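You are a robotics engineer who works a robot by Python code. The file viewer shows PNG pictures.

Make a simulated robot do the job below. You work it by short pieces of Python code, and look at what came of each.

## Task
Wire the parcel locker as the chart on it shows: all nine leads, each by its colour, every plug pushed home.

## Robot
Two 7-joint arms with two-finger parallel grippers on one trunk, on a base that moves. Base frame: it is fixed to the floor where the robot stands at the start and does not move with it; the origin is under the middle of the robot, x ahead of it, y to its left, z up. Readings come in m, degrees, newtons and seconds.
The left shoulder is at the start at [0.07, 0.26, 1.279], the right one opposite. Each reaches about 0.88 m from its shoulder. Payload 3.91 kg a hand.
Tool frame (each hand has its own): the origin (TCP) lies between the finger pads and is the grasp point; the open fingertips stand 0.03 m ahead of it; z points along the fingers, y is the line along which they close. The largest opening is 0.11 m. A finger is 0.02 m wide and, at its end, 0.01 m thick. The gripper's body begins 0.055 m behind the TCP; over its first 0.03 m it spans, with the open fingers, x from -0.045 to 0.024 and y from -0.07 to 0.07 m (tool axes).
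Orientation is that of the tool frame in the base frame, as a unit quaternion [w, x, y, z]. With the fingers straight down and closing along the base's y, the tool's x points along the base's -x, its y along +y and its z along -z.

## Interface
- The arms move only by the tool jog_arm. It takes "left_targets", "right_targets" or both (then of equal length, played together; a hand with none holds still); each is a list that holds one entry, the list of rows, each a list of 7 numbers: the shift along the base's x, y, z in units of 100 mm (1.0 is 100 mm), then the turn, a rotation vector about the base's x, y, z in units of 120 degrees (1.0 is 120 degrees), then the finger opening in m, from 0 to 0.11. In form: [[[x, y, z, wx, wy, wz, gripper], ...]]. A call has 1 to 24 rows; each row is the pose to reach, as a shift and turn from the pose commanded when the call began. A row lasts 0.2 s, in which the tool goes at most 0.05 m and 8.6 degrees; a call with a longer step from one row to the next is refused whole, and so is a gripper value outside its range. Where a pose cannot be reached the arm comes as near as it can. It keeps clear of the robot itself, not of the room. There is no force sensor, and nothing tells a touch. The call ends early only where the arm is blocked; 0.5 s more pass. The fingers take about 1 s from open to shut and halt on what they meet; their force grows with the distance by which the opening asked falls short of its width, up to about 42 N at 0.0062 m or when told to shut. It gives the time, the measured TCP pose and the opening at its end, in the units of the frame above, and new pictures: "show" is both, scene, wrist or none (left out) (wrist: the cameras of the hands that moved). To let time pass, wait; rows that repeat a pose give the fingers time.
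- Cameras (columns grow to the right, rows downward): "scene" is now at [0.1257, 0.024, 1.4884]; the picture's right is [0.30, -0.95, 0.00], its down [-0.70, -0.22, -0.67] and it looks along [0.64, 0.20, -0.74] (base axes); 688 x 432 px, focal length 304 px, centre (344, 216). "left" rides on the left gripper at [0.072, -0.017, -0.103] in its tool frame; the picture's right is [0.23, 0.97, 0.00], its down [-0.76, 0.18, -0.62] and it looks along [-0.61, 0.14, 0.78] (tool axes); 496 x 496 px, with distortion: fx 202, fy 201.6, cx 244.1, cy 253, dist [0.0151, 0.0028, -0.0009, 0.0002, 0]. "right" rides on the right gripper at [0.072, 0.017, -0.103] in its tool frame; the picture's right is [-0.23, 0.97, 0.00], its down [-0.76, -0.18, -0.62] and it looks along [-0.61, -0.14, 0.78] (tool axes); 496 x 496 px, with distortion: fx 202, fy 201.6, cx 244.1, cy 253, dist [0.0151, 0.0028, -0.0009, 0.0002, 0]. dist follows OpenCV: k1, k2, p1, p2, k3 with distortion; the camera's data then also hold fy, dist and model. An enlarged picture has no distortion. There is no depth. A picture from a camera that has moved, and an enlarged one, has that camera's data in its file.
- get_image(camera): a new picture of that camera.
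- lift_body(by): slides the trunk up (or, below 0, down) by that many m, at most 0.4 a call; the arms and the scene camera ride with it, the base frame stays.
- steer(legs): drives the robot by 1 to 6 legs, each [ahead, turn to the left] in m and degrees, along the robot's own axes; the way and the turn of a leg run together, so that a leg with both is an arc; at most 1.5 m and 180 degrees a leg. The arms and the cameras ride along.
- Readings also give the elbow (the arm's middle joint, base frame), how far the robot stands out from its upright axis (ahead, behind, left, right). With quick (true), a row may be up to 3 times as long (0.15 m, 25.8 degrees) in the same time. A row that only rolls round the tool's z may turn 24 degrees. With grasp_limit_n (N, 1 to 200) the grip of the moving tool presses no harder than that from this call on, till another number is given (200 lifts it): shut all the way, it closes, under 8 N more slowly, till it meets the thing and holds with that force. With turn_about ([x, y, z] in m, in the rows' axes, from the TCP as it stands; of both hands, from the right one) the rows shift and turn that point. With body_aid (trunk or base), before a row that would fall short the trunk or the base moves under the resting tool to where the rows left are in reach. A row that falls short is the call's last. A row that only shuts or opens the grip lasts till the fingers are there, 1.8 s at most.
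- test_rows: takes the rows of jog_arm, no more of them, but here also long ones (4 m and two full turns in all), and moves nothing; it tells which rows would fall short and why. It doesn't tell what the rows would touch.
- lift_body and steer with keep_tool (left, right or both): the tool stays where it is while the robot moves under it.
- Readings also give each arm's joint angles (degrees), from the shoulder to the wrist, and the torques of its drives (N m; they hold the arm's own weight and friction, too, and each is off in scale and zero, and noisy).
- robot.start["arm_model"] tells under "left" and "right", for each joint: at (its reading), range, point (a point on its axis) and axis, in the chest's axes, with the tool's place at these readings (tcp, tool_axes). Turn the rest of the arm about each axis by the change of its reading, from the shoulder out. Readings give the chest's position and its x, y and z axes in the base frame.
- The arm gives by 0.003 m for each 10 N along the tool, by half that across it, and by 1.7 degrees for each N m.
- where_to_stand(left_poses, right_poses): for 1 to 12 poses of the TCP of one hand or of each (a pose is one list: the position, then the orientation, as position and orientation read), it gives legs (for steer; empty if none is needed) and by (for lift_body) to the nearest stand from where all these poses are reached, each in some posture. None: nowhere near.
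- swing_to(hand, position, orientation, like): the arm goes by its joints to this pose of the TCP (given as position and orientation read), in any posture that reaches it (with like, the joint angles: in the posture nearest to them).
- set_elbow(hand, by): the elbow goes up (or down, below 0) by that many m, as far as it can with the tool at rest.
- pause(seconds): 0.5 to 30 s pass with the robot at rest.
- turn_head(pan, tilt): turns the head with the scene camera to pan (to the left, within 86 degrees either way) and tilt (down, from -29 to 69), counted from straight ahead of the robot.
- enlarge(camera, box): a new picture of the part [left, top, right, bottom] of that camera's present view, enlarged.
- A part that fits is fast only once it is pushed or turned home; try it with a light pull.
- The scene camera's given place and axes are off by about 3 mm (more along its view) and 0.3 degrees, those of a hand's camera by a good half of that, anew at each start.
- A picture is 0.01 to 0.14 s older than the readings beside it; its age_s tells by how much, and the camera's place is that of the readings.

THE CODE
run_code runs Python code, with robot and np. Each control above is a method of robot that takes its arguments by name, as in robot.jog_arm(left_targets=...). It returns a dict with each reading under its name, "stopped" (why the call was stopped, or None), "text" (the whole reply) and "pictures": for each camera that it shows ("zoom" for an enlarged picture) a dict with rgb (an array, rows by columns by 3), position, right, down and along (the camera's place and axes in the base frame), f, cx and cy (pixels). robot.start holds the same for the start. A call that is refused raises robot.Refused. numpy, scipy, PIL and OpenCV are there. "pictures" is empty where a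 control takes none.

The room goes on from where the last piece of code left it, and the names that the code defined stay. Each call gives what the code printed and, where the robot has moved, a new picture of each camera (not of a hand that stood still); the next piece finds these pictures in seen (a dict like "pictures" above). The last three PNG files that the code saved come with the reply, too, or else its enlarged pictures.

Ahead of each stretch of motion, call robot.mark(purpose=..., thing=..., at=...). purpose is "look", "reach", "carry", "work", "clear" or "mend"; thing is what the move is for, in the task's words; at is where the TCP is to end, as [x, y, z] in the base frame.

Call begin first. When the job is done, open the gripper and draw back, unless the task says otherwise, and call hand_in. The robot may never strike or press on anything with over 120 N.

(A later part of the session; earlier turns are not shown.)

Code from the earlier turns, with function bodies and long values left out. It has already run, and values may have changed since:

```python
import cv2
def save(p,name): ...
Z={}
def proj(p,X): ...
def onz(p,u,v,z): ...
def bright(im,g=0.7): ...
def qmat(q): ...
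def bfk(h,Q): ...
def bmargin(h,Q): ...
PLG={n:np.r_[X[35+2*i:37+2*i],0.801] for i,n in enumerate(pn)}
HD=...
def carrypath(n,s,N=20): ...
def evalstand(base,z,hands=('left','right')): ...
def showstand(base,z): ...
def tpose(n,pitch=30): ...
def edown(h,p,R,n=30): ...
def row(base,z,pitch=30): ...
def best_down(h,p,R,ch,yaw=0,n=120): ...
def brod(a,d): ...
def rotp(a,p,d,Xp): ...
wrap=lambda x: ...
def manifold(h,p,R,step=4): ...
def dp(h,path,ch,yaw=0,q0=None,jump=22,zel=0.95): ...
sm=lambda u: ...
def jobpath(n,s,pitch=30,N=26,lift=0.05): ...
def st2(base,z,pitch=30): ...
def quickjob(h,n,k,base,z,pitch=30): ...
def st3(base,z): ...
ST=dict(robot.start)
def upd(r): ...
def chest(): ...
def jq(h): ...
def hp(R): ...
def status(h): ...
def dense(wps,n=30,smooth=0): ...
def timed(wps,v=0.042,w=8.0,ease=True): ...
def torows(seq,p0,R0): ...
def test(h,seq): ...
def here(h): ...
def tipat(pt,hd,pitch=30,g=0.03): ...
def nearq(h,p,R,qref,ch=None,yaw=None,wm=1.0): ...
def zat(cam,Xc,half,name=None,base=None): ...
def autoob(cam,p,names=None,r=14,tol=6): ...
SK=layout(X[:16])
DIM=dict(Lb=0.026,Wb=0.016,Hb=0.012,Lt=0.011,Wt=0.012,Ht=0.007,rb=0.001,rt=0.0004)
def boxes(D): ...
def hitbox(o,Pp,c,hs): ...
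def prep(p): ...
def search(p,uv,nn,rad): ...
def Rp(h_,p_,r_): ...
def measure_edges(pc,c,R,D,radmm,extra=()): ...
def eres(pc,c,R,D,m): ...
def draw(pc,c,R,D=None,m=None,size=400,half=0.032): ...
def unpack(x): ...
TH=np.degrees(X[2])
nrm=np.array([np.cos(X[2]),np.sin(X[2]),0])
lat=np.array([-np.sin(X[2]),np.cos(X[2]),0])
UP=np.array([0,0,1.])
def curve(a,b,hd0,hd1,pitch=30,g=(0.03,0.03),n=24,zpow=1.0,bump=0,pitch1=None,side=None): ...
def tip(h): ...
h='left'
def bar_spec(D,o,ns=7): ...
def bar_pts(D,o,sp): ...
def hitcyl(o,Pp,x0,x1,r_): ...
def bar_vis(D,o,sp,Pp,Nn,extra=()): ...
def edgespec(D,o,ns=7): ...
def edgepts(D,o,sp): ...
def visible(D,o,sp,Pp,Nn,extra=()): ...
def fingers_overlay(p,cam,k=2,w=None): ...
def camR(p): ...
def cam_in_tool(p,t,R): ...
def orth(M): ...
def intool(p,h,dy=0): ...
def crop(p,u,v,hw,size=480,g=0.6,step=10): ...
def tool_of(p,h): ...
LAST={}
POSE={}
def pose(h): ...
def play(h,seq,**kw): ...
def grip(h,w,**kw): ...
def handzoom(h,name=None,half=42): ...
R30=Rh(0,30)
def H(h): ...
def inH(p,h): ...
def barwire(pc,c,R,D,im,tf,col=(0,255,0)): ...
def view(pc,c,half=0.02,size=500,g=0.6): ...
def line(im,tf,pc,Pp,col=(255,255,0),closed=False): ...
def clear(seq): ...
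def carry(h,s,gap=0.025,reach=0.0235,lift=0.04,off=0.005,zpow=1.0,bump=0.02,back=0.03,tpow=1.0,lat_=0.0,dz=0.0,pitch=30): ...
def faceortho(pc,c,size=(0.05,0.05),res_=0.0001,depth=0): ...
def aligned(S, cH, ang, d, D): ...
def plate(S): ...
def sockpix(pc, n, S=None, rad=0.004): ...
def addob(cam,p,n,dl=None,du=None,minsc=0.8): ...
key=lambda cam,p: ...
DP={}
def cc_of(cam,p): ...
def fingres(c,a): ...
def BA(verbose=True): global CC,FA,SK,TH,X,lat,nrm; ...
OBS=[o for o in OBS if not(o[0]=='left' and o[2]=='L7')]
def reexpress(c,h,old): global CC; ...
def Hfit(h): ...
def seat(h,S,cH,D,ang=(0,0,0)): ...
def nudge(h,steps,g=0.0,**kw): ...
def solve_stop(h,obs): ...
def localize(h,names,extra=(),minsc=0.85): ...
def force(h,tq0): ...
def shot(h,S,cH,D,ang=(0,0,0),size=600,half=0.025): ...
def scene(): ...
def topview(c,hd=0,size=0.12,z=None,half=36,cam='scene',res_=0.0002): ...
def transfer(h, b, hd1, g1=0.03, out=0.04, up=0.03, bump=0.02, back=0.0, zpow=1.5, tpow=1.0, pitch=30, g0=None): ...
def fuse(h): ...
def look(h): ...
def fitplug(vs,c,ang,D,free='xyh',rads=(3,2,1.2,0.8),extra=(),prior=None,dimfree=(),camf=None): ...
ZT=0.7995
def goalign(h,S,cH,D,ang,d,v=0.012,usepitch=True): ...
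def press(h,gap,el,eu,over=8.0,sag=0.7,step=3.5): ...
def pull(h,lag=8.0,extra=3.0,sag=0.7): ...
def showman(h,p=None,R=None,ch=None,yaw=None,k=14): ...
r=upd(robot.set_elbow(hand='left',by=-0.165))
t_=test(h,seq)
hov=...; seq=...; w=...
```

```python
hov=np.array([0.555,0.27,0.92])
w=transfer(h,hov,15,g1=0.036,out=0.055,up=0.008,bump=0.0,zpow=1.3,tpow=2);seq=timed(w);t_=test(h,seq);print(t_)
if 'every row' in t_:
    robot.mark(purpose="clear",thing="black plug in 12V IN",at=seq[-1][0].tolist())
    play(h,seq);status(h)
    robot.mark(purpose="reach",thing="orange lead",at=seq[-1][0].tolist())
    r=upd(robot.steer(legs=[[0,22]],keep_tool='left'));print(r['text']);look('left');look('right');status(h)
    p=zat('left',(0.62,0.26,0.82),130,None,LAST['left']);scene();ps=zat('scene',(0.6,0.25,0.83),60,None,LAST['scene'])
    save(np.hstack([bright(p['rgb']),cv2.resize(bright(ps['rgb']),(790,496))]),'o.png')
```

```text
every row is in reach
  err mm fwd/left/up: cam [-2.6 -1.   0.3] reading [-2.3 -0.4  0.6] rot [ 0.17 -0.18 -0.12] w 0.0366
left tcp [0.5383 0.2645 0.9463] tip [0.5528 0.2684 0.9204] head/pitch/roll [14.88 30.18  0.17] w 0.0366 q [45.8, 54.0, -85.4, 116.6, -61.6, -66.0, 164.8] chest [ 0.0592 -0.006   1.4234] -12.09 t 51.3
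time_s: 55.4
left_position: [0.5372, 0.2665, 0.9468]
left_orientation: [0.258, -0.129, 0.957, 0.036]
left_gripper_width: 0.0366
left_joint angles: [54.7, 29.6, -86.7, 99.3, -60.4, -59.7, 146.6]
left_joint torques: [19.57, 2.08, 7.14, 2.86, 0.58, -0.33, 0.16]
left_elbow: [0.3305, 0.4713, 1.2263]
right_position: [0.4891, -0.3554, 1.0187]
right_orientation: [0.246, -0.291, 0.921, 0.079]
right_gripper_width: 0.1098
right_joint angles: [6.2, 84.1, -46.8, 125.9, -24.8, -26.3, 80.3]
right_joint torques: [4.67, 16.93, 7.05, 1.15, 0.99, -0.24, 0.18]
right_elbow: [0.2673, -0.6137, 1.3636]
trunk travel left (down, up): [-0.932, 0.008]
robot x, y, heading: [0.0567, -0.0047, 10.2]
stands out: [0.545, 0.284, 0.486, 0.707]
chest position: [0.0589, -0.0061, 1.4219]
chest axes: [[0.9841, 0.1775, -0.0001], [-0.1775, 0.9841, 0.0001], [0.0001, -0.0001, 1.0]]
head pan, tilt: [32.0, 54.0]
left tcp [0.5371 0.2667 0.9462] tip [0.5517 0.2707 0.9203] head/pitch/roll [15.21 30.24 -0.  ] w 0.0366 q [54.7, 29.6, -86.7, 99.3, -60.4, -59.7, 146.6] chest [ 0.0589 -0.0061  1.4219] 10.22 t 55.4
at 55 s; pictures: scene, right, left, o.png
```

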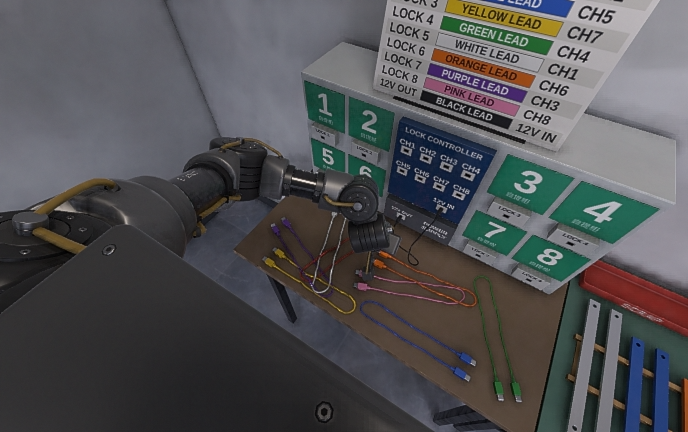

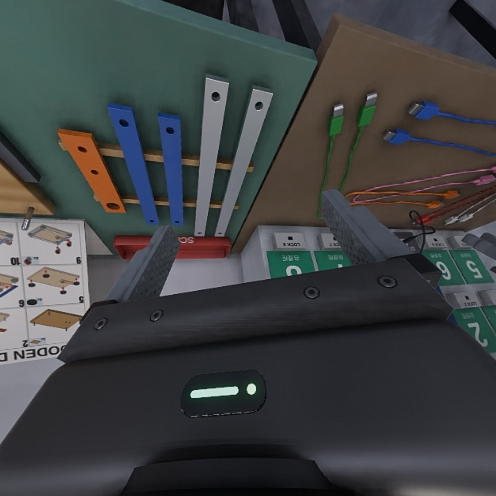

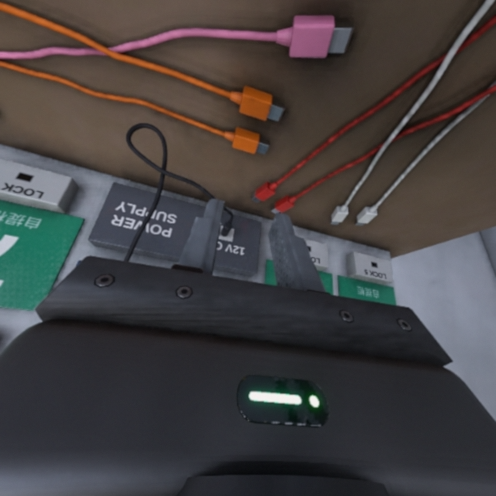

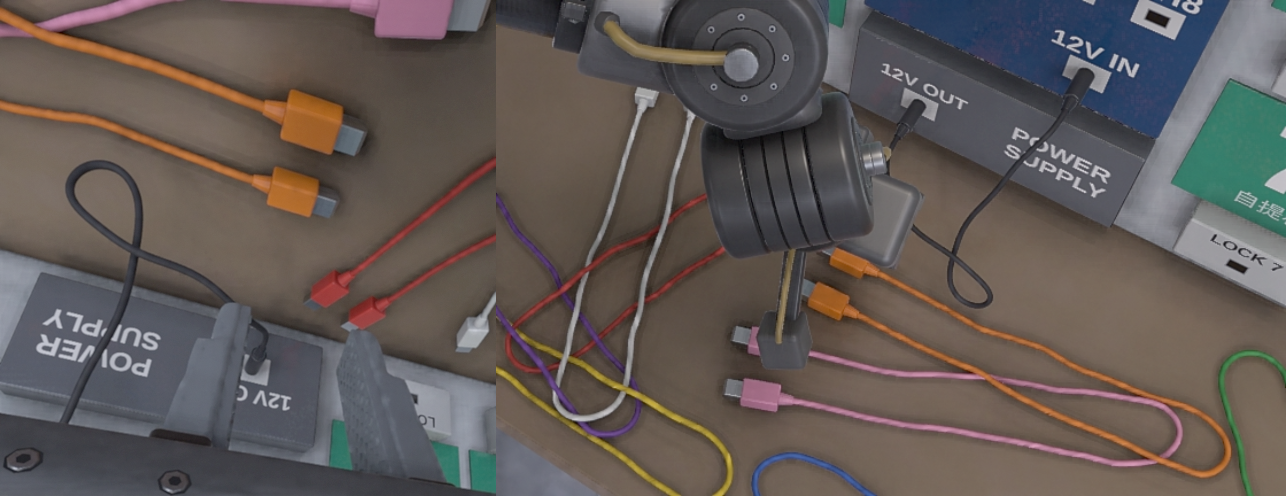

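```python
ZP=ZT+0.0062
pl=zat('left',PLG['o2'],42,None,LAST['left']);ps=zat('scene',PLG['o2'],24,None,LAST['scene'])
x,im,q=fitplug([('left',pl),('scene',ps)],PLG['o2'],[HD['o2'],0,0],DIM,'xyzh');print(x,q);save(im,'o.png')
PLG['o2']=np.r_[x[:2],ZP];HD['o2']=x[3]
pre=np.r_[PLG['o2'][:2],ZT+0.04]
w=[here(h)]+curve(tip(h),pre,hp(pose(h)[1])[0],HD['o2'],g=(0.036,0.034),zpow=0.7)
w2=[tipat(np.r_[pre[:2],ZT+0.0065],HD['o2']),tipat(pre,HD['o2'])]+curve(pre,SK['L6']-0.05*nrm,HD['o2'],TH,bump=0.02)+[tipat(SK['L6']-0.005*nrm,TH)]
print(test(h,timed(w+w2)))
showman(h,*tipat(pre,HD['o2'])[:2],k=8);showman(h,*w2[0][:2],k=8)
```

```text
[  0.5463   0.2623   0.8066 103.1106   0.       0.    ] (0.87, 110, array([0.22, 0.1 , 0.36, 0.17]))
every row is in reach
   [  43.   -3.  -42.   36.  -65.  -89. -171.] m [1.] elb [0.358 0.27  1.162]
   [  54.   -8.  -74.   19.  -75.  -56. -151.] m [9.] elb [0.397 0.232 1.214]
   [  57.  -19. -117.    5.  -75.  -13. -142.] m [3.] elb [0.388 0.165 1.22 ]
   [  55.  -22. -143.    2.  -75.   10. -134.] m [0.] elb [0.372 0.15  1.205]
   [ 40. -22. -18.  20.  75. -59.  53.] m [1.] elb [0.349 0.158 1.173]
   [ 34. -10. -51.  37.  63. -91.  74.] m [13.] elb [0.319 0.213 1.13 ]
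   [  32.   -0.  -50.   56.   14. -100.  119.] m [15.] elb [0.299 0.277 1.111]
   [ 36.  -2. -37.  47. -48. -97. 170.] m [2.] elb [0.327 0.277 1.133]
   [  49.   -8.  -61.   18.  -57.  -68. -172.] m [0.] elb [0.38  0.237 1.189]
   [ 54. -19.  98.   7.  58.  43.  10.] m [4.] elb [0.388 0.219 1.202]
   [ 37. -17. -33.  21.  56. -71.  76.] m [6.] elb [0.334 0.177 1.151]
   [ 34. -11. -45.  32.  47. -83.  88.] m [12.] elb [0.316 0.208 1.128]
   [ 32.  -5. -49.  42.  28. -90. 107.] m [18.] elb [0.306 0.243 1.116]
   [ 33.  -2. -47.  46.   4. -92. 128.] m [21.] elb [0.305 0.264 1.115]
   [ 35.  -2. -45.  44. -20. -91. 149.] m [21.] elb [0.317 0.271 1.124]
   [ 40.  -3. -46.  35. -42. -86. 170.] m [2.] elb [0.343 0.268 1.147]
at 55 s; pictures: scene, o.png
```

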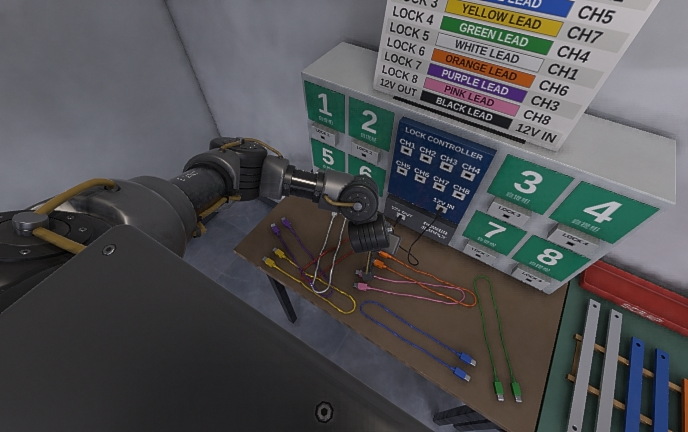

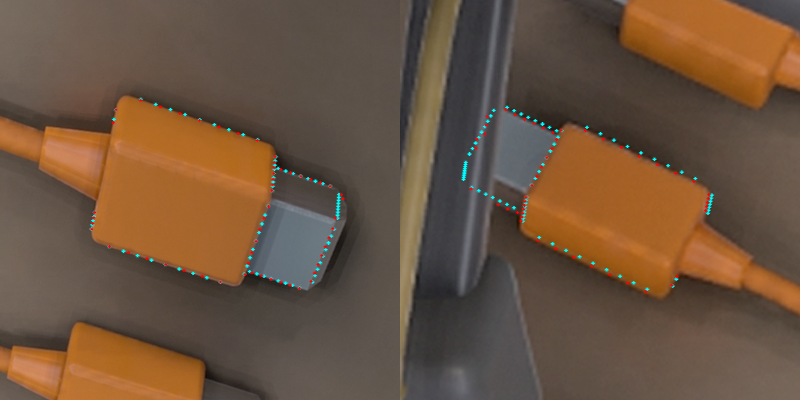

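```python
def boxwire(pc,c,R,D,im,tf,col=(0,255,0)):
    for cc_,hs,rr in boxes(D):
        top=[c+R@(cc_+hs*[a,b,1]) for a,b in((1,1),(1,-1),(-1,-1),(-1,1))];line(im,tf,pc,top,col,True)
def fingermask(h,w=None,frame='world'):
    w=w or ST[h+'_gripper_width']
    def f_(Pw,o):
        if frame=='world':
            t,R=tool_of(LAST[h],h);d=DP.get(key(h,LAST[h]));t=t+(0 if d is None else d[:3])
        else: t,R=-0.03*R30[:,2],R30
        Pt=(Pw-t)@R;ot=R.T@(o-t);m=np.zeros(len(Pw),bool)
        for s in(1,-1): m|=hitbox(ot,Pt,np.array([0,s*(w/2+0.008),-0.0145]),np.array([0.0108,0.0083,0.0455]))[0]
        return m
    return f_
def measure_plug(h,n,scene_too=True,free='xyh'):
    c=PLG[n];vs=[(h,zat(h,c,42,None,LAST[h]))]
    x,im,q=fitplug(vs,c,[HD[n],0,0],DIM,free,extra=[fingermask(h)],rads=(4,2.5,1.5,0.8))
    print('  ',n,'shift mm',((x[:3]-c)*1000).round(1),'ang',x[3:6].round(1),q);return x,im
w=[here(h)]+curve(tip(h),pre,hp(pose(h)[1])[0],HD['o2'],g=(0.036,0.03),zpow=0.7);seq=timed(w);print(clear(seq))
robot.mark(purpose="reach",thing="orange lead, first plug",at=tipat(PLG['o2'],HD['o2'])[0].tolist())
play(h,seq);status(h)
x,im=measure_plug(h,'o2');x2,im2=measure_plug(h,'o2',free='xyzhp');save(np.hstack([im,im2]),'o.png')
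```

```text
hand clears face 79 mm, table 94 mm
  err mm fwd/left/up: cam [-1.1  0.6  1.2] reading [-0.1  1.1  1.8] rot [ 0.32 -0.16  0.34] w 0.0302
left tcp [0.5494 0.2464 0.8667] tip [0.5458 0.2611 0.8408] head/pitch/roll [103.45  30.16   0.32] w 0.0302 q [34.9, -1.2, -37.2, 49.8, -38.5, -98.6, 161.6] chest [ 0.059  -0.0064  1.4219] 10.2 t 58.4
   o2 shift mm [-1.4  0.9  0. ] ang [103.2   0.    0. ] (0.3, 56, array([0.03, 0.06, 0.14]))
   o2 shift mm [-1.1  0.2  0.5] ang [103.3  -0.3   0. ] (0.12, 58, array([0.15, 0.35, 0.32, 0.15, 0.32]))
at 58 s; pictures: scene, left, o.png
```

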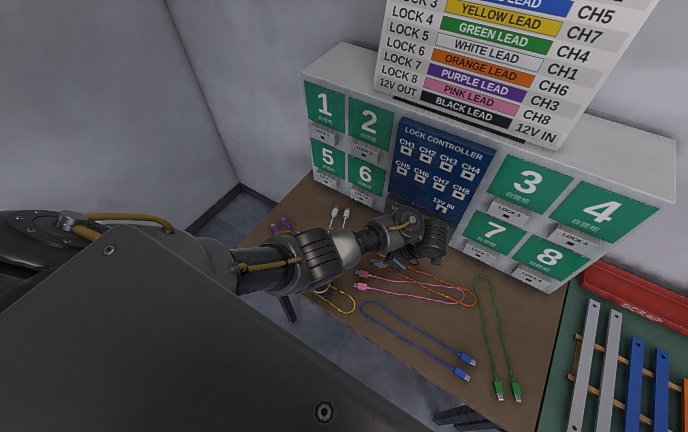

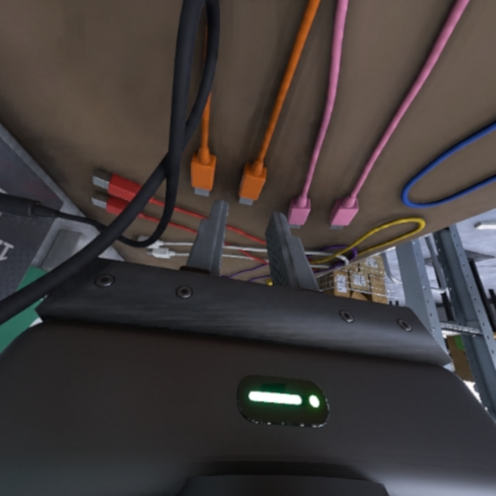

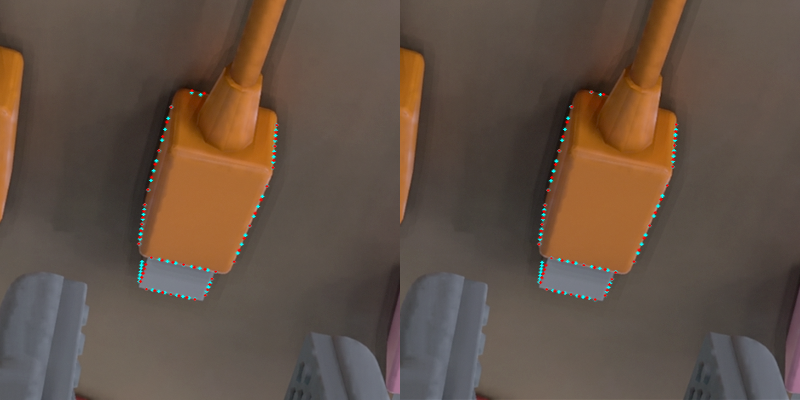

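```python
look('right');scene()
p=zat('right',(0.6,0.18,0.88),42,None,LAST['right']);ps=zat('scene',(0.6,0.2,0.88),40,None,LAST['scene'])
save(np.hstack([cv2.resize(bright(p['rgb']),(700,700)),cv2.resize(bright(ps['rgb']),(1115,700))]),'o.png')
```

```text
at 58 s; pictures: o.png
```

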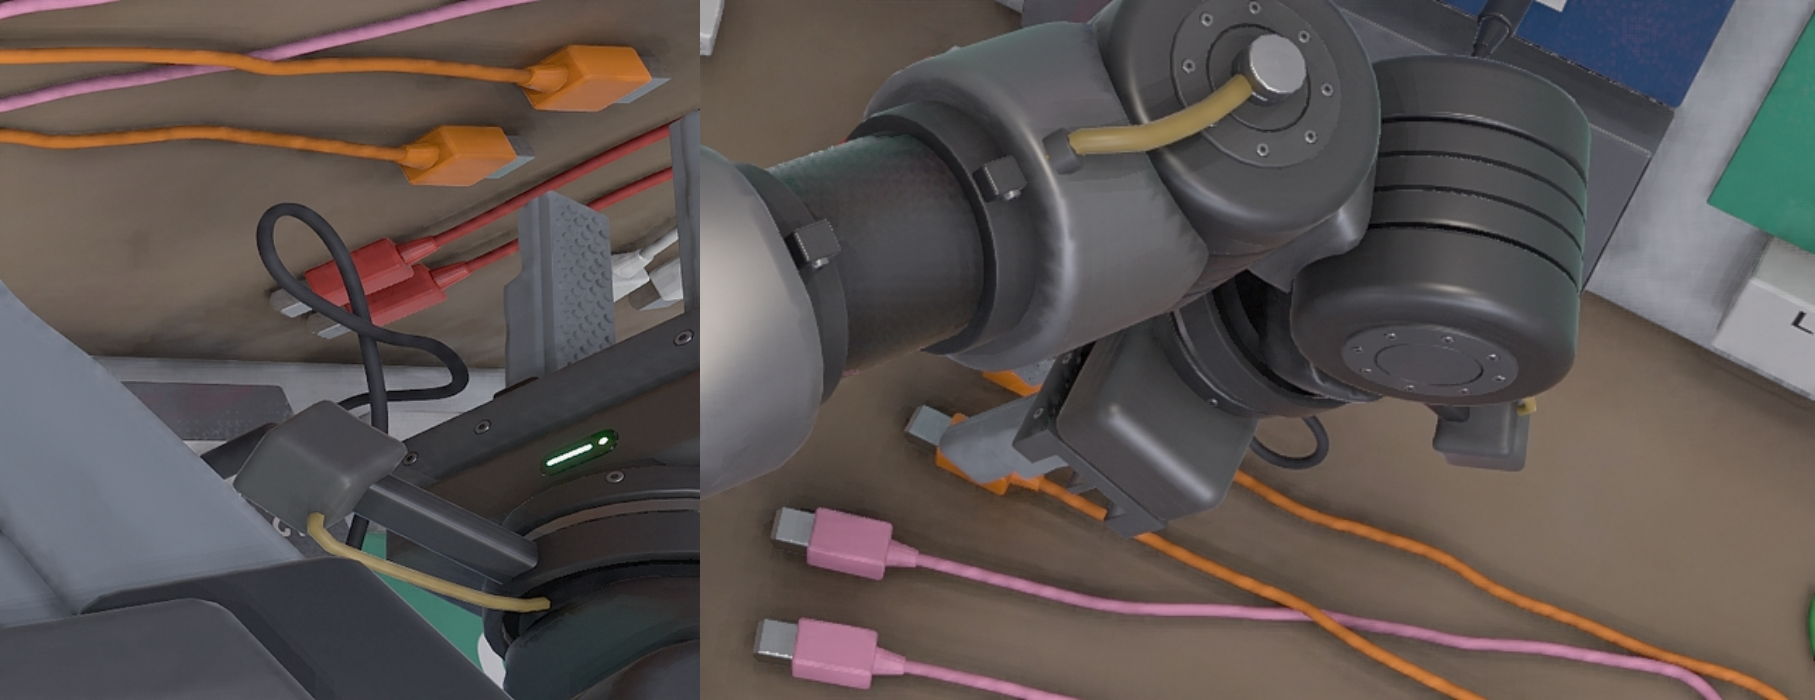

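```python
def fwd_(hd): a=np.radians(hd);return np.array([np.cos(a),np.sin(a),0])
def descend(h,x,dx=-0.001,dz=0.0003,g=0.027):
    c=x[:3]+fwd_(x[3])*dx+UP*dz;play(h,timed([here(h),tipat(c+UP*0.012,x[3],g=g),tipat(c,x[3],g=g)],v=0.018))
def inhand(h,c0=(0.001,0,-0.0003),ang=(0,0,0),free='xyzhp',prior=(1,1,1,1,2),name=None,rads=(2.5,1.5,0.8,0.5)):
    p=handzoom(h,name);x,im,q=fitplug([(h,p)],np.array(c0,float),ang,DIM,free,rads=rads,extra=[fingermask(h,frame='hand')],prior=prior,camf=lambda cam,p:inH(p,cam))
    print('  in hand mm',(x[:3]*1000).round(2),'ang',x[3:6].round(2),q);return x,im
descend(h,x2);xa,ima=inhand(h,name='l_g');grip(h,0.0);xb,imb=inhand(h,xa[:3]*[1,0,1],name='l_g2')
look('right');p=zat('right',tip(h),42,None,LAST['right']);pc=cc_of('right',p);o,RH=H(h);im3=draw(pc,o+RH@xb[:3],RH@Rp(*xb[3:6]))
save(np.hstack([ima,imb,im3]),'o.png');save(crop(Z['l_g2'],248,248,200,800,step=100),'f.png')
```

```text
err mm fwd/left/up: cam [ 1.8 -0.9 -1.2] reading [ 2.9 -0.5 -1. ] rot [-0.29  0.09 -0.42] w 0.0271
  in hand mm [-0.25 -0.27  0.57] ang [ 0.27 -0.25  0.  ] (0.15, 54, array([0.38, 0.06, 0.22, 0.15, 0.31]))
  w 0.0148 t 60.2
  in hand mm [-0.86 -0.06  1.14] ang [ 0.76 -0.18  0.  ] (0.19, 22, array([0.96, 0.21, 0.61, 0.24, 0.48]))
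at 60 s; pictures: scene, left, o.png, f.png
```

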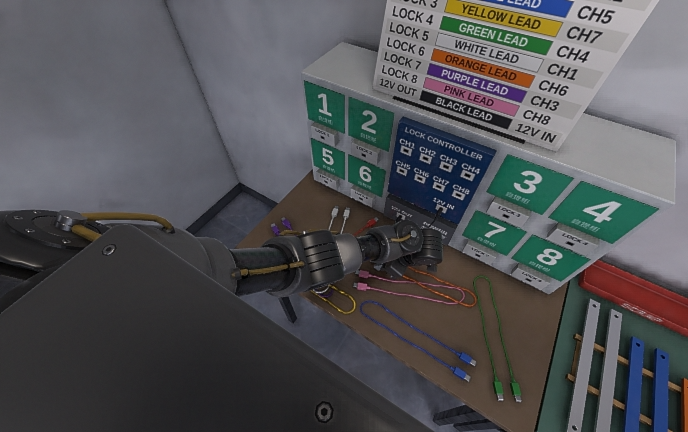

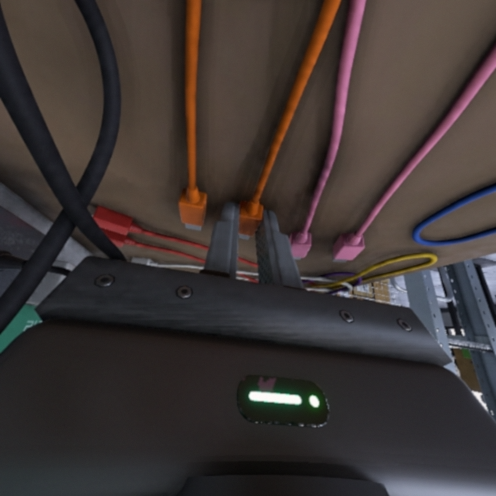

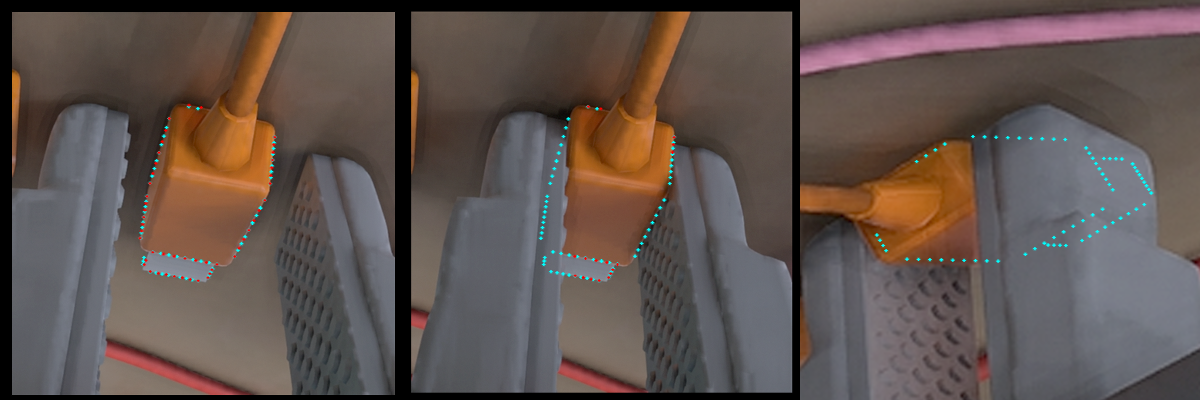

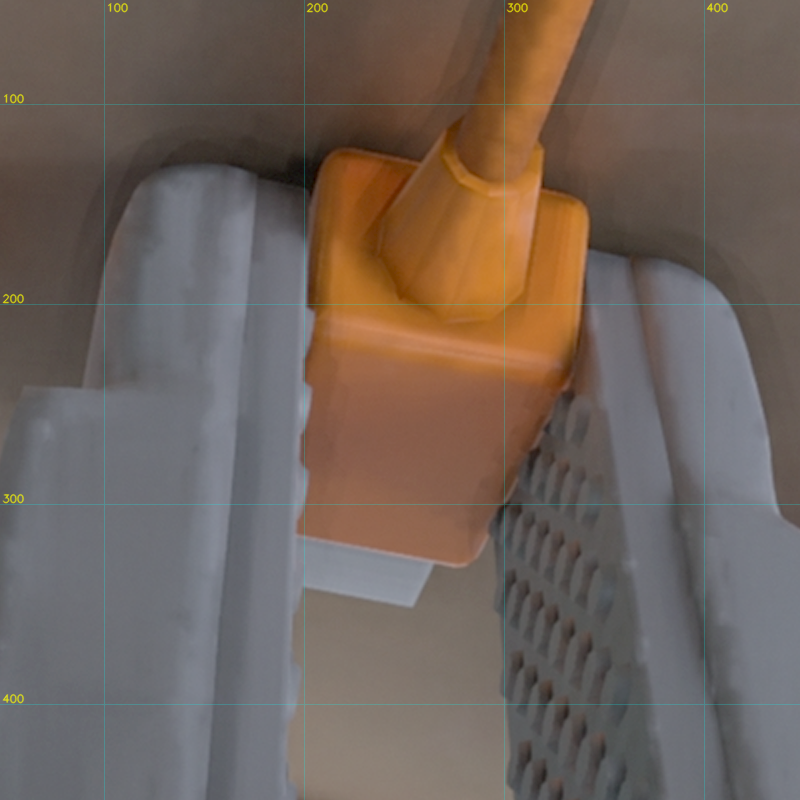

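```python
def visible_sockets(h,s):
    pc=cc_of(h,LAST[h]);fm=fingermask(h);t,R=pose(h);out=[]
    for n in SK:
        if n==s or n in USED or n in('IN','OUT'): continue
        v=SK[n]-pc['position']
        if v@pc['along']<0.04: continue
        u_,v_=proj(pc,SK[n])
        if not(12<u_<484 and 12<v_<484): continue
        cs=np.array([SK[n]+lat*a*0.009+UP*b*0.007 for a in(1,-1) for b in(1,-1)])
        if fm(cs,pc['position']).any(): continue
        if hitbox(R.T@(pc['position']-t),(cs-t)@R,np.array([-0.0105,0,-0.1]),np.array([0.0345,0.075,0.046]))[0].any(): continue
        out.append((np.linalg.norm(v),n))
    return [n for d,n in sorted(out)][:3]
USED={'IN','OUT'}
def sockpart(h,p,s):
    # edges of the target socket that the fingers and plug leave in view
    pc=cc_of(h,p);S=SK[s];o,RH=Hfit(h);fm=fingermask(h);out=[];prep(p);pc['lab']=p['lab']
    Pp=[];Nn=[]
    for u in np.linspace(-0.8,0.8,9):
        for sg in(1,-1): Pp+=[S+lat*u*0.00645+UP*sg*0.00445,S+lat*sg*0.00645+UP*u*0.00445];Nn+=[UP*sg,lat*sg]
    Pp=np.array(Pp);Nn=np.array(Nn);ok=np.ones(len(Pp),bool);RP=RH@Rp(*PH[h][3:6]);c=o+RH@PH[h][:3]
    for d in(-0.0018,0.0018):
        Pq=Pp+Nn*d;ok&=~fm(Pq,pc['position'])
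        for cc_,hs,rr in boxes(DIM): ok&=~hitbox(RP.T@(pc['position']-c),(Pq-c)@RP,cc_,hs+0.0008)[0]
    if ok.sum()<4: return None
    Pp,Nn=Pp[ok],Nn[ok];g=cv2.GaussianBlur(p['rgb'].astype(np.float32).mean(2),(0,0),0.7);ss=np.arange(-0.0026,0.00261,0.00005)
    uv=proj(pc,(Pp[:,None]+ss[None,:,None]*Nn[:,None]).reshape(-1,3)).reshape(len(Pp),-1,2).astype(np.float32)-0.5
    pr=cv2.remap(g,uv[...,0],uv[...,1],cv2.INTER_LINEAR);gr=pr[:,6:]-pr[:,:-6];ss=ss[3:-3];off=[]
    for a in gr:
        j=np.argmax(a);lo,hi=max(j-6,0),j+7;w=np.clip(a[lo:hi]-0.5*a[j],0,None)+1e-9;off.append((w*ss[lo:hi]).sum()/w.sum())
    off=np.array(off);res_={}
    for nm,nv in(('L',lat),('R',-lat),('T',UP),('B',-UP)):
        k=Nn@nv>0.9
        if k.sum()>=2: res_[nm]=np.median(off[k])*(1 if nm in'LT' else -1)
    dl=[res_[k] for k in'LR' if k in res_];du=[res_[k] for k in'TB' if k in res_]
    print('   socket',s,'edges',{k:round(v*1000,2) for k,v in res_.items()})
    if not dl or not du: return None
    return proj(pc,S+lat*np.mean(dl)+UP*np.mean(du))
PH={}
def assess(h,s,refit=True,size=700,useland=True):
    if refit:
        x,im=inhand(h,PH[h][:3],PH[h][3:6],free='yzhp',prior=(0.3,1,0.3,2));PH[h]=x
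    if useland: localize(h,visible_sockets(h,s))
    p=handzoom(h,half=42);uv=sockpart(h,p,s)
    if uv is not None:
        k=key(h,LAST[h]);obs=[(o[1],SK[o[2]],np.array(o[3:5])) for o in OBS if key(o[0],o[1])==k]+[(p,SK[s],uv)]*2;solve_stop(h,obs);OBS.append((h,p,s,*uv))
    g=seat(h,SK[s],PH[h][:3],DIM,PH[h][3:6]);im=shot(h,SK[s],PH[h][:3],DIM,PH[h][3:6],size=size)
    return g,im
def bring(h,s,**kw):
    seq=timed(carry(h,s,gap=0.02,reach=0.0255,off=0.006,**kw));print(len(seq),clear(seq));t_=test(h,seq+[tipat(SK[s]-0.025*nrm,TH),tipat(SK[s]-0.004*nrm,TH)]);print(t_)
    return seq,'every row' in t_
PH[h]=np.r_[-0.00025,0,0.0007,0.2,-0.2,0]
seq,ok=bring(h,'L6',bump=0.015,back=0.01)
if ok:
    robot.mark(purpose="carry",thing="orange lead to LOCK 6",at=seq[-1][0].tolist())
    play(h,seq);status(h);g,im=assess(h,'L6',size=900);save(im,'o.png')
```

```text
14 hand clears face 49 mm, table 79 mm
every row is in reach
  err mm fwd/left/up: cam [ 0.7 -0.1  0.9] reading [1.  0.1 0.9] rot [-0.11 -0.09  0.29] w 0.0148
left tcp [0.6156 0.4253 0.8787] tip [0.6305 0.4277 0.8527] head/pitch/roll [ 9.43 30.09 -0.11] w 0.0148 q [45.9, 35.9, -73.5, 67.7, -30.2, -32.7, 92.1] chest [ 0.0594 -0.0057  1.4237] 10.21 t 63.4
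  in hand mm [-0.25  0.01  0.71] ang [ 0.61 -1.08  0.  ] (0.18, 21, array([0.05, 0.07, 0.2 , 0.26]))
   left L5 score 0.97 left/up [ 1.08 -0.31] size [12.94  8.95]
  stop offset [0. 0. 0. 0. 0. 0.] res [-6.1  0.7]
   socket L6 edges {'L': np.float64(0.66), 'T': np.float64(-0.02)}
  stop offset [0. 0. 0. 0. 0. 0.] res [-4.3 -0.7 -4.3 -0.7]
  shoulder gap 32.4 | tip left -5.81 up 2.09 mm | yaw/pitch/roll [ 0.9  -1.17 -0.11] torques [19.77, 6.34, 7.61, 2.92, 1.13, -0.05, 0.12]
at 64 s; pictures: scene, left, o.png
```

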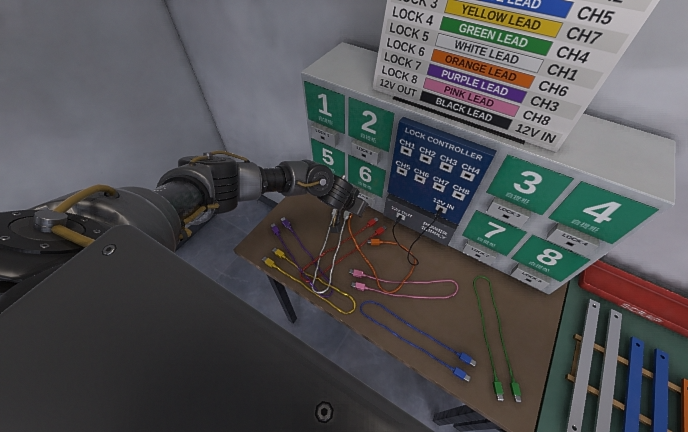

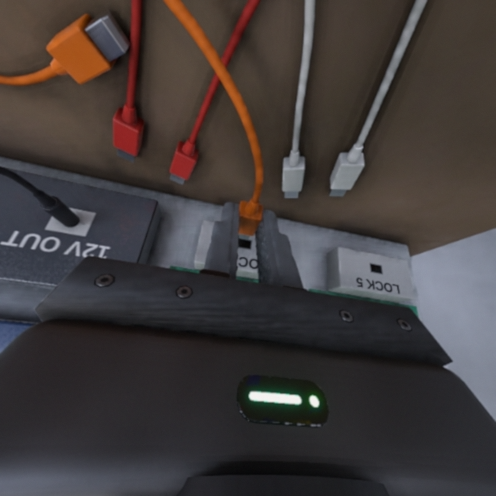

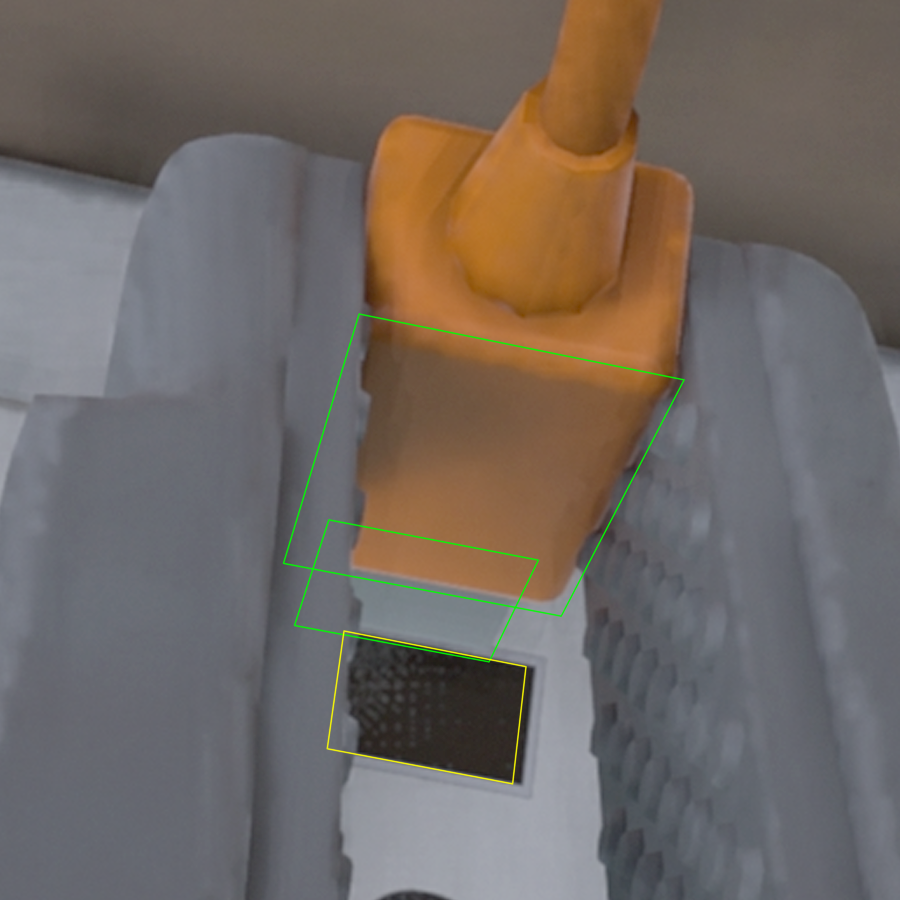

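```python
_key=key;NSTOP=[0]
def key(cam,p): return (cam,p['stop']) if 'stop' in p else _key(cam,p)
def _look(h):
    p=robot.get_image(camera=h)['pictures'][h];NSTOP[0]+=1;p['stop']=NSTOP[0];LAST[h]=p;POSE[h]=tool_of(p,h);return p
_zat=zat
def zat(cam,Xc,half,name=None,base=None):
    p=_zat(cam,Xc,half,name,base)
    if base is not None and 'stop' in base:
        if np.linalg.norm(p['position']-base['position'])>0.0003: print('  (camera moved',p['position']-base['position'],')')
        p['stop']=base['stop']
    return p
def scene(): p=robot.get_image(camera='scene')['pictures']['scene'];NSTOP[0]+=1;p['stop']=NSTOP[0];LAST['scene']=p;return p
OBS=OBS[:-2];look(h);g,im=assess(h,'L6',size=900);save(im,'o.png')
p=zat('left',(0.6,0.335,0.81),70,None,LAST['left']);save(bright(p['rgb']),'f.png')
```

```text
in hand mm [-0.25  0.02  0.72] ang [ 0.65 -1.07  0.  ] (0.14, 21, array([0.05, 0.07, 0.17, 0.25]))
   left L5 score 0.97 left/up [ 1.08 -0.31] size [12.94  8.95]
  stop offset [ 0.6  -0.37  0.03 -0.03 -0.07 -0.22] res [-0.1  0. ]
   socket L6 edges {'L': np.float64(0.06), 'T': np.float64(0.26)}
  stop offset [ 0.45 -0.47 -0.1   0.47  0.08 -0.51] res [-0.2  0.7  0.1 -0.3  0.1 -0.3]
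  shoulder gap 32.1 | tip left -6.51 up 1.85 mm | yaw/pitch/roll [ 0.93 -1.14 -0.08] torques [19.77, 6.34, 7.61, 2.92, 1.13, -0.05, 0.12]
at 64 s; pictures: o.png, f.png
```

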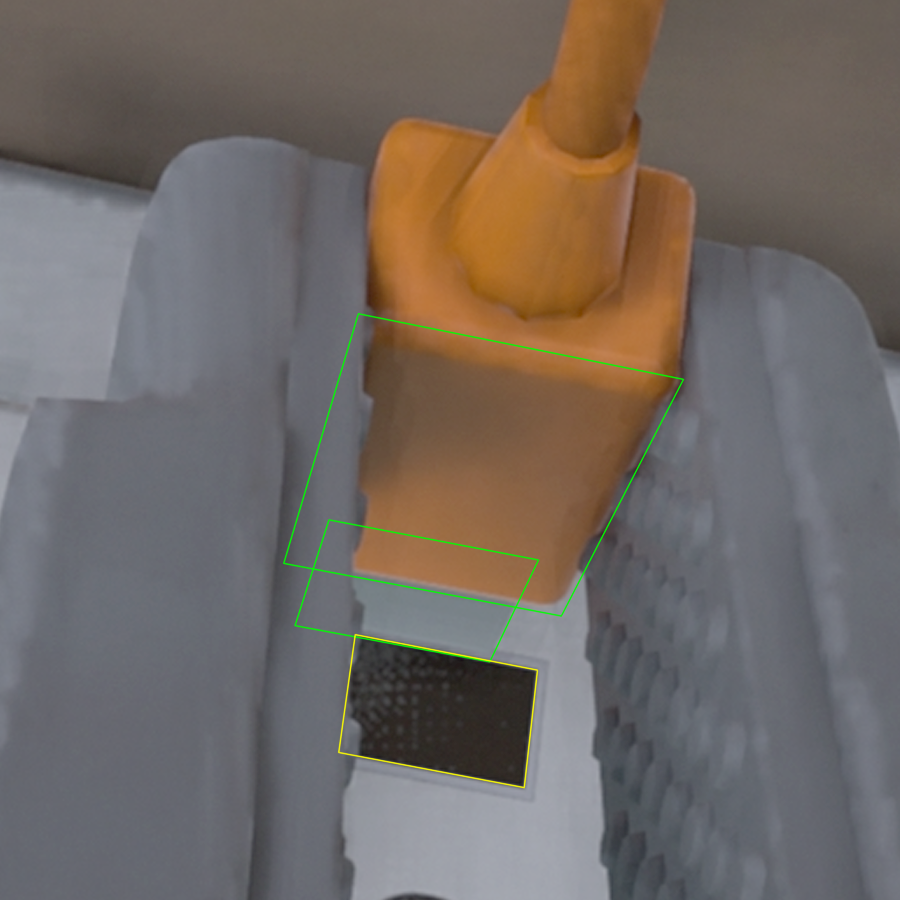

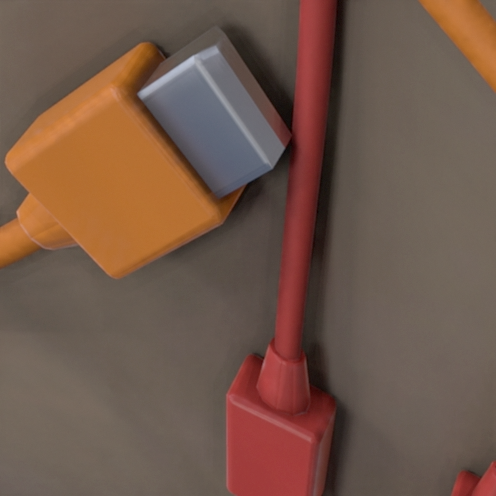

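```python
s='L6'
robot.mark(purpose="work",thing="orange plug into LOCK 6",at=aligned(SK[s],PH[h][:3],PH[h][3:6],0,DIM)[0].tolist())
goalign(h,SK[s],PH[h][:3],DIM,PH[h][3:6],DIM['Lt']+0.005)
g0,im=assess(h,s,size=900);save(im,'o.png')
```

```text
err mm fwd/left/up: cam [-1.3 -0.1 -0.8] reading [-1.2 -0.5 -0.2] rot [ 0.08  0.06 -0.1 ] w 0.0148
  in hand mm [-0.25  0.03  0.69] ang [ 0.74 -0.45  0.  ] (0.39, 21, array([0.06, 0.09, 0.18, 0.32]))
   left L5 score 0.98 left/up [ 0.94 -0.69] size [12.96  8.94]
  stop offset [ 0.63 -0.15  0.29  0.11 -0.16 -0.17] res [-0.1  0.1]
   socket L6 edges {'L': np.float64(0.27), 'T': np.float64(-0.08)}
  stop offset [ 0.43 -0.47  0.48 -0.04 -0.21 -0.08] res [ 0.  -0.  -0.1  0.1 -0.1  0.1]
  shoulder gap 17.4 | tip left -0.14 up -1.35 mm | yaw/pitch/roll [-0.02  0.66  0.07] torques [20.87, 6.22, 6.57, 2.36, 1.16, -0.07, 0.28]
at 65 s; pictures: scene, left, o.png
```

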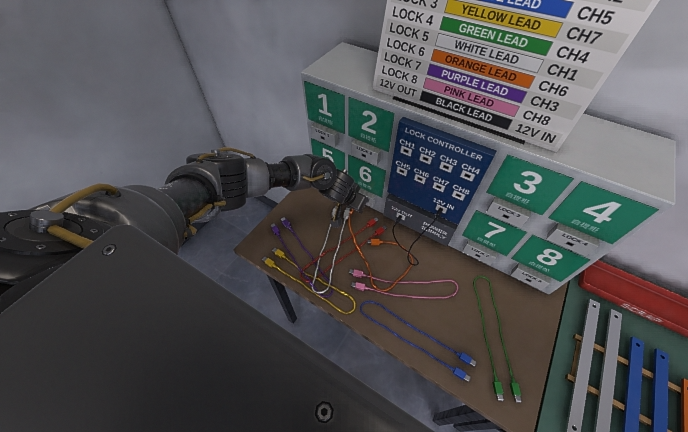

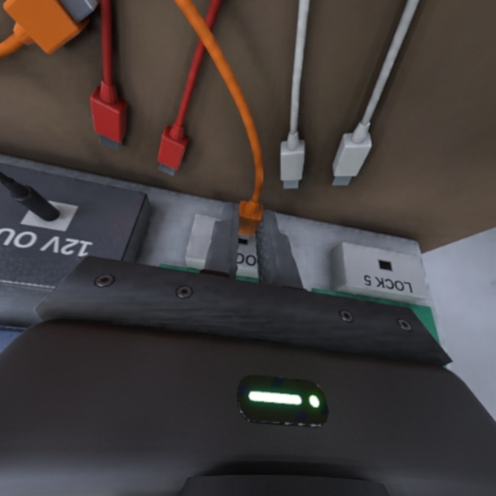

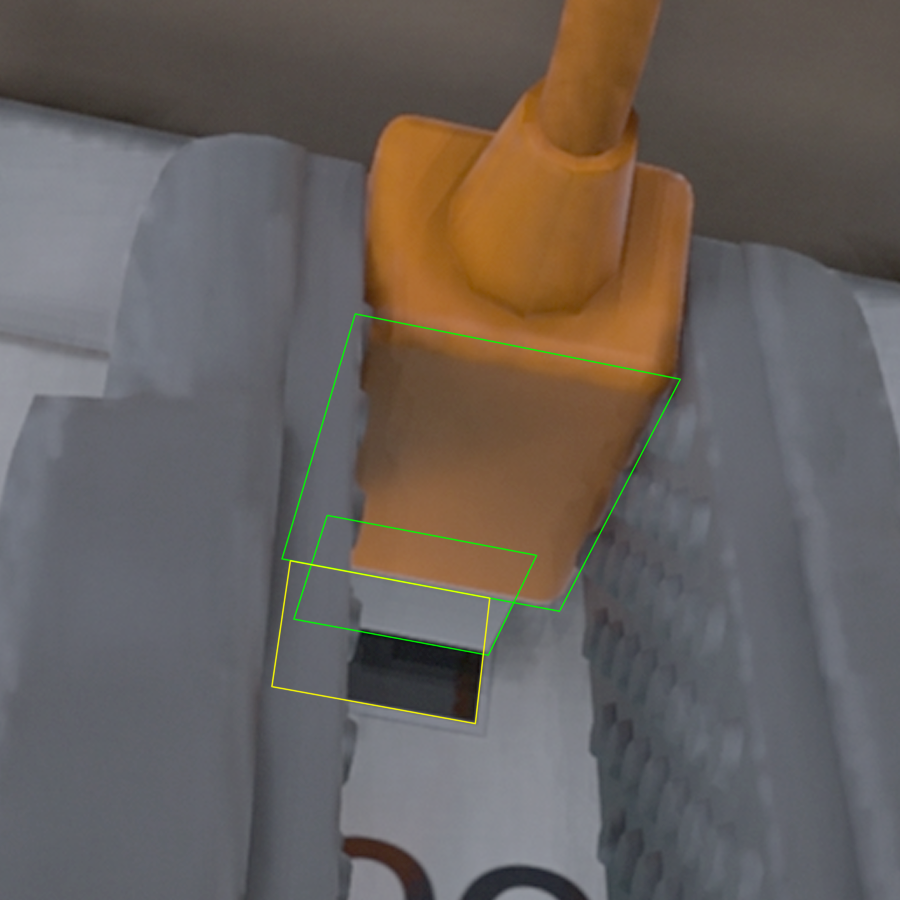

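```python
tq0=np.array(ST[h+'_joint torques']);press(h,*g0,over=8.0,sag=0.6)
x,imh=inhand(h,PH[h][:3],PH[h][3:6],free='yzhp',prior=(0.3,1,0.3,2))
localize(h,visible_sockets(h,s));g1=seat(h,SK[s],PH[h][:3],DIM,PH[h][3:6]);print('force',force(h,tq0))
save(shot(h,SK[s],PH[h][:3],DIM,PH[h][3:6],size=900),'o.png')
```

```text
moved fwd/left/up [18.3  0.9  1.2] asked (25.41, np.float64(0.14), 0.75) w 0.0147 
  in hand mm [-0.25 -0.01  0.84] ang [ 0.74 -1.36  0.  ] (0.05, 14, array([0.09, 0.06, 0.29, 0.4 ]))
   left L5 score 0.97 left/up [ 0.56 -1.08] size [12.97  8.97]
  stop offset [ 0.47  0.12  0.66  0.24 -0.19 -0.09] res [-0.   0.2]
  shoulder gap -0.5 | tip left 0.35 up -0.29 mm | yaw/pitch/roll [-0.13  1.27  0.03] torques [27.79, 5.66, 9.0, 1.81, 3.9, -0.13, 0.15]
force [13.6  0.8 -2. ]
at 67 s; pictures: scene, left, o.png
```

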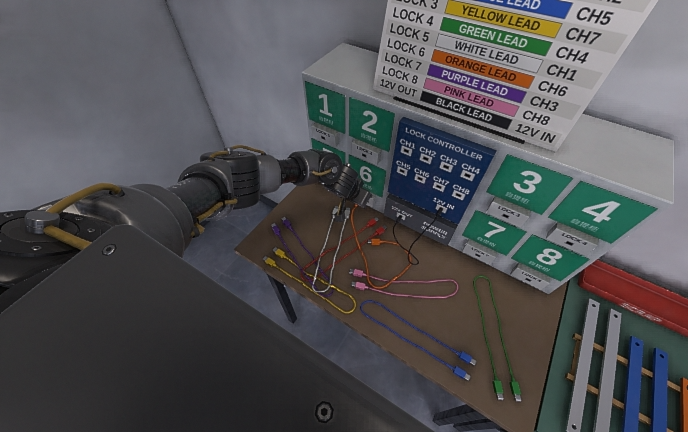

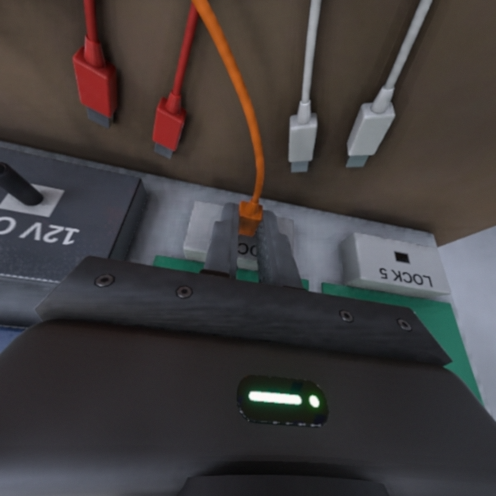

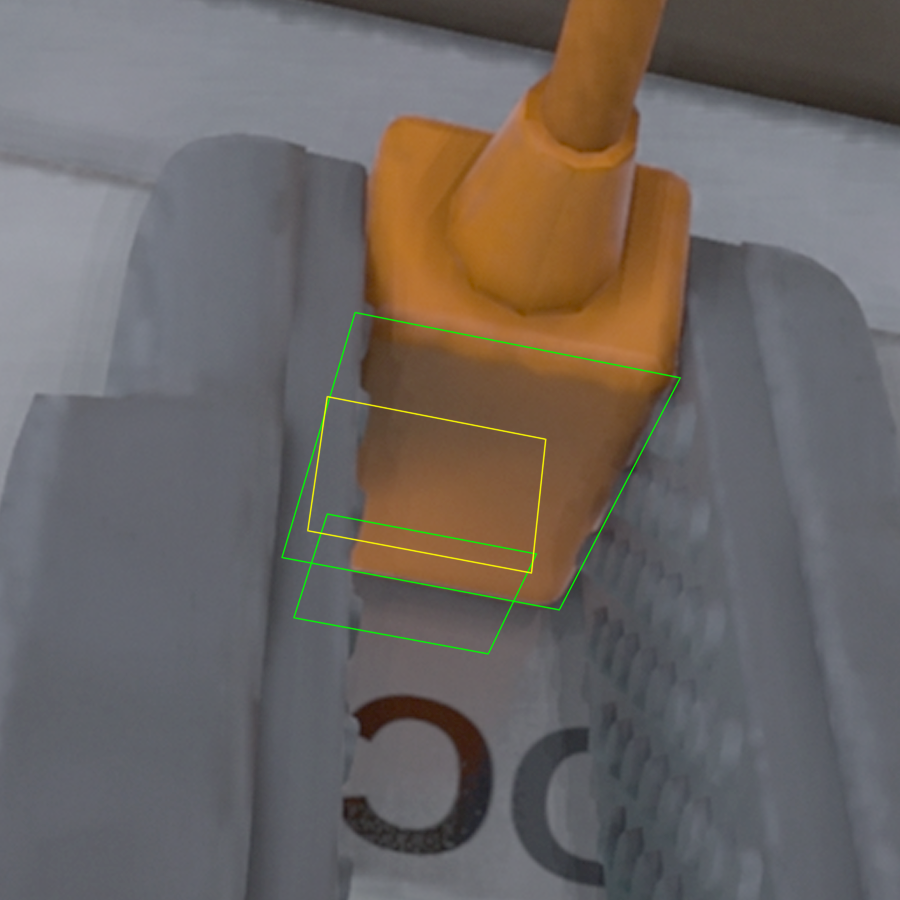

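```python
def pullcheck(h,s,g1,tq0,lag=7.5):
    robot.mark(purpose="work",thing="light pull on the plug in "+LABEL[s],at=(pose(h)[0]-0.001*nrm).tolist())
    pull(h,lag,sag=0.6);localize(h,visible_sockets(h,s));g2=seat(h,SK[s],PH[h][:3],DIM,PH[h][3:6]);F=force(h,tq0);print('force',F)
    return g2[0]-g1[0]<0.0013 and g2[0]<0.001
LABEL={**{f'L{i}':f'LOCK {i}' for i in range(1,9)},**{f'C{i}':f'CH{i}' for i in range(1,9)},'IN':'12V IN','OUT':'12V OUT'}
def seatfit(vs,s,extra=()):
    c=SK[s]-nrm*DIM['Lb']/2;D=dict(DIM);D['Lt']=0.0001
    x,im,q=fitplug(vs,c,[TH,0,0],D,'xyz',rads=(2,1.2,0.8),extra=extra,prior=[1,1,1]);e=x[:3]-c
    print('  seated fit: gap %.2f left %.2f up %.2f'%(-e@nrm*1000,e@lat*1000,e[2]*1000),q);return im
def release(h,s,w=0.03):
    robot.mark(purpose="clear",thing="plug in "+LABEL[s],at=(pose(h)[0]-0.05*nrm+0.02*UP).tolist())
    grip(h,w);USED.add(s);localize(h,visible_sockets(h,s));p=zat(h,SK[s]-nrm*0.012,42,None,LAST[h]);return p
ok=pullcheck(h,s,g1,tq0);print(ok)
if ok:
    p=release(h,s);scene()
    c=onz(cc_of('scene',LAST['scene']),376,242,ZP);print(c);ps,im=topview(c,z=ZP+0.005,size=0.14,res_=0.0002)
    save(np.hstack([cv2.resize(bright(p['rgb']),(700,700)),im]),'o.png');save(bright(zat('scene',(0.55,0.25,0.8),80,None,LAST['scene'])['rgb']),'f.png')
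```

```text
moved fwd/left/up [-0.1 -0.1  0.2] asked (-10.5, 0, 0.6) w 0.0147 
   left L5 score 0.97 left/up [ 0.26 -0.36] size [12.98  8.96]
  stop offset [ 0.2   0.03  0.19  0.09 -0.08 -0.05] res [-0.   0.1]
  shoulder gap -0.4 | tip left 0.15 up 0.13 mm | yaw/pitch/roll [ 0.06  0.8  -0.1 ] torques [21.63, 6.7, 6.62, 2.51, 1.01, -0.09, 0.05]
force [-1.8  0.3  2.8]
True
  w 0.0295 t 68.8
   left L5 score 0.98 left/up [-1.12  0.44] size [12.83  8.9 ]
  stop offset [-0.63  0.29 -0.06  0.01  0.08  0.19] res [ 0.1 -0. ]
[0.601  0.3167 0.8057]
at 69 s; pictures: scene, left, o.png, f.png
```

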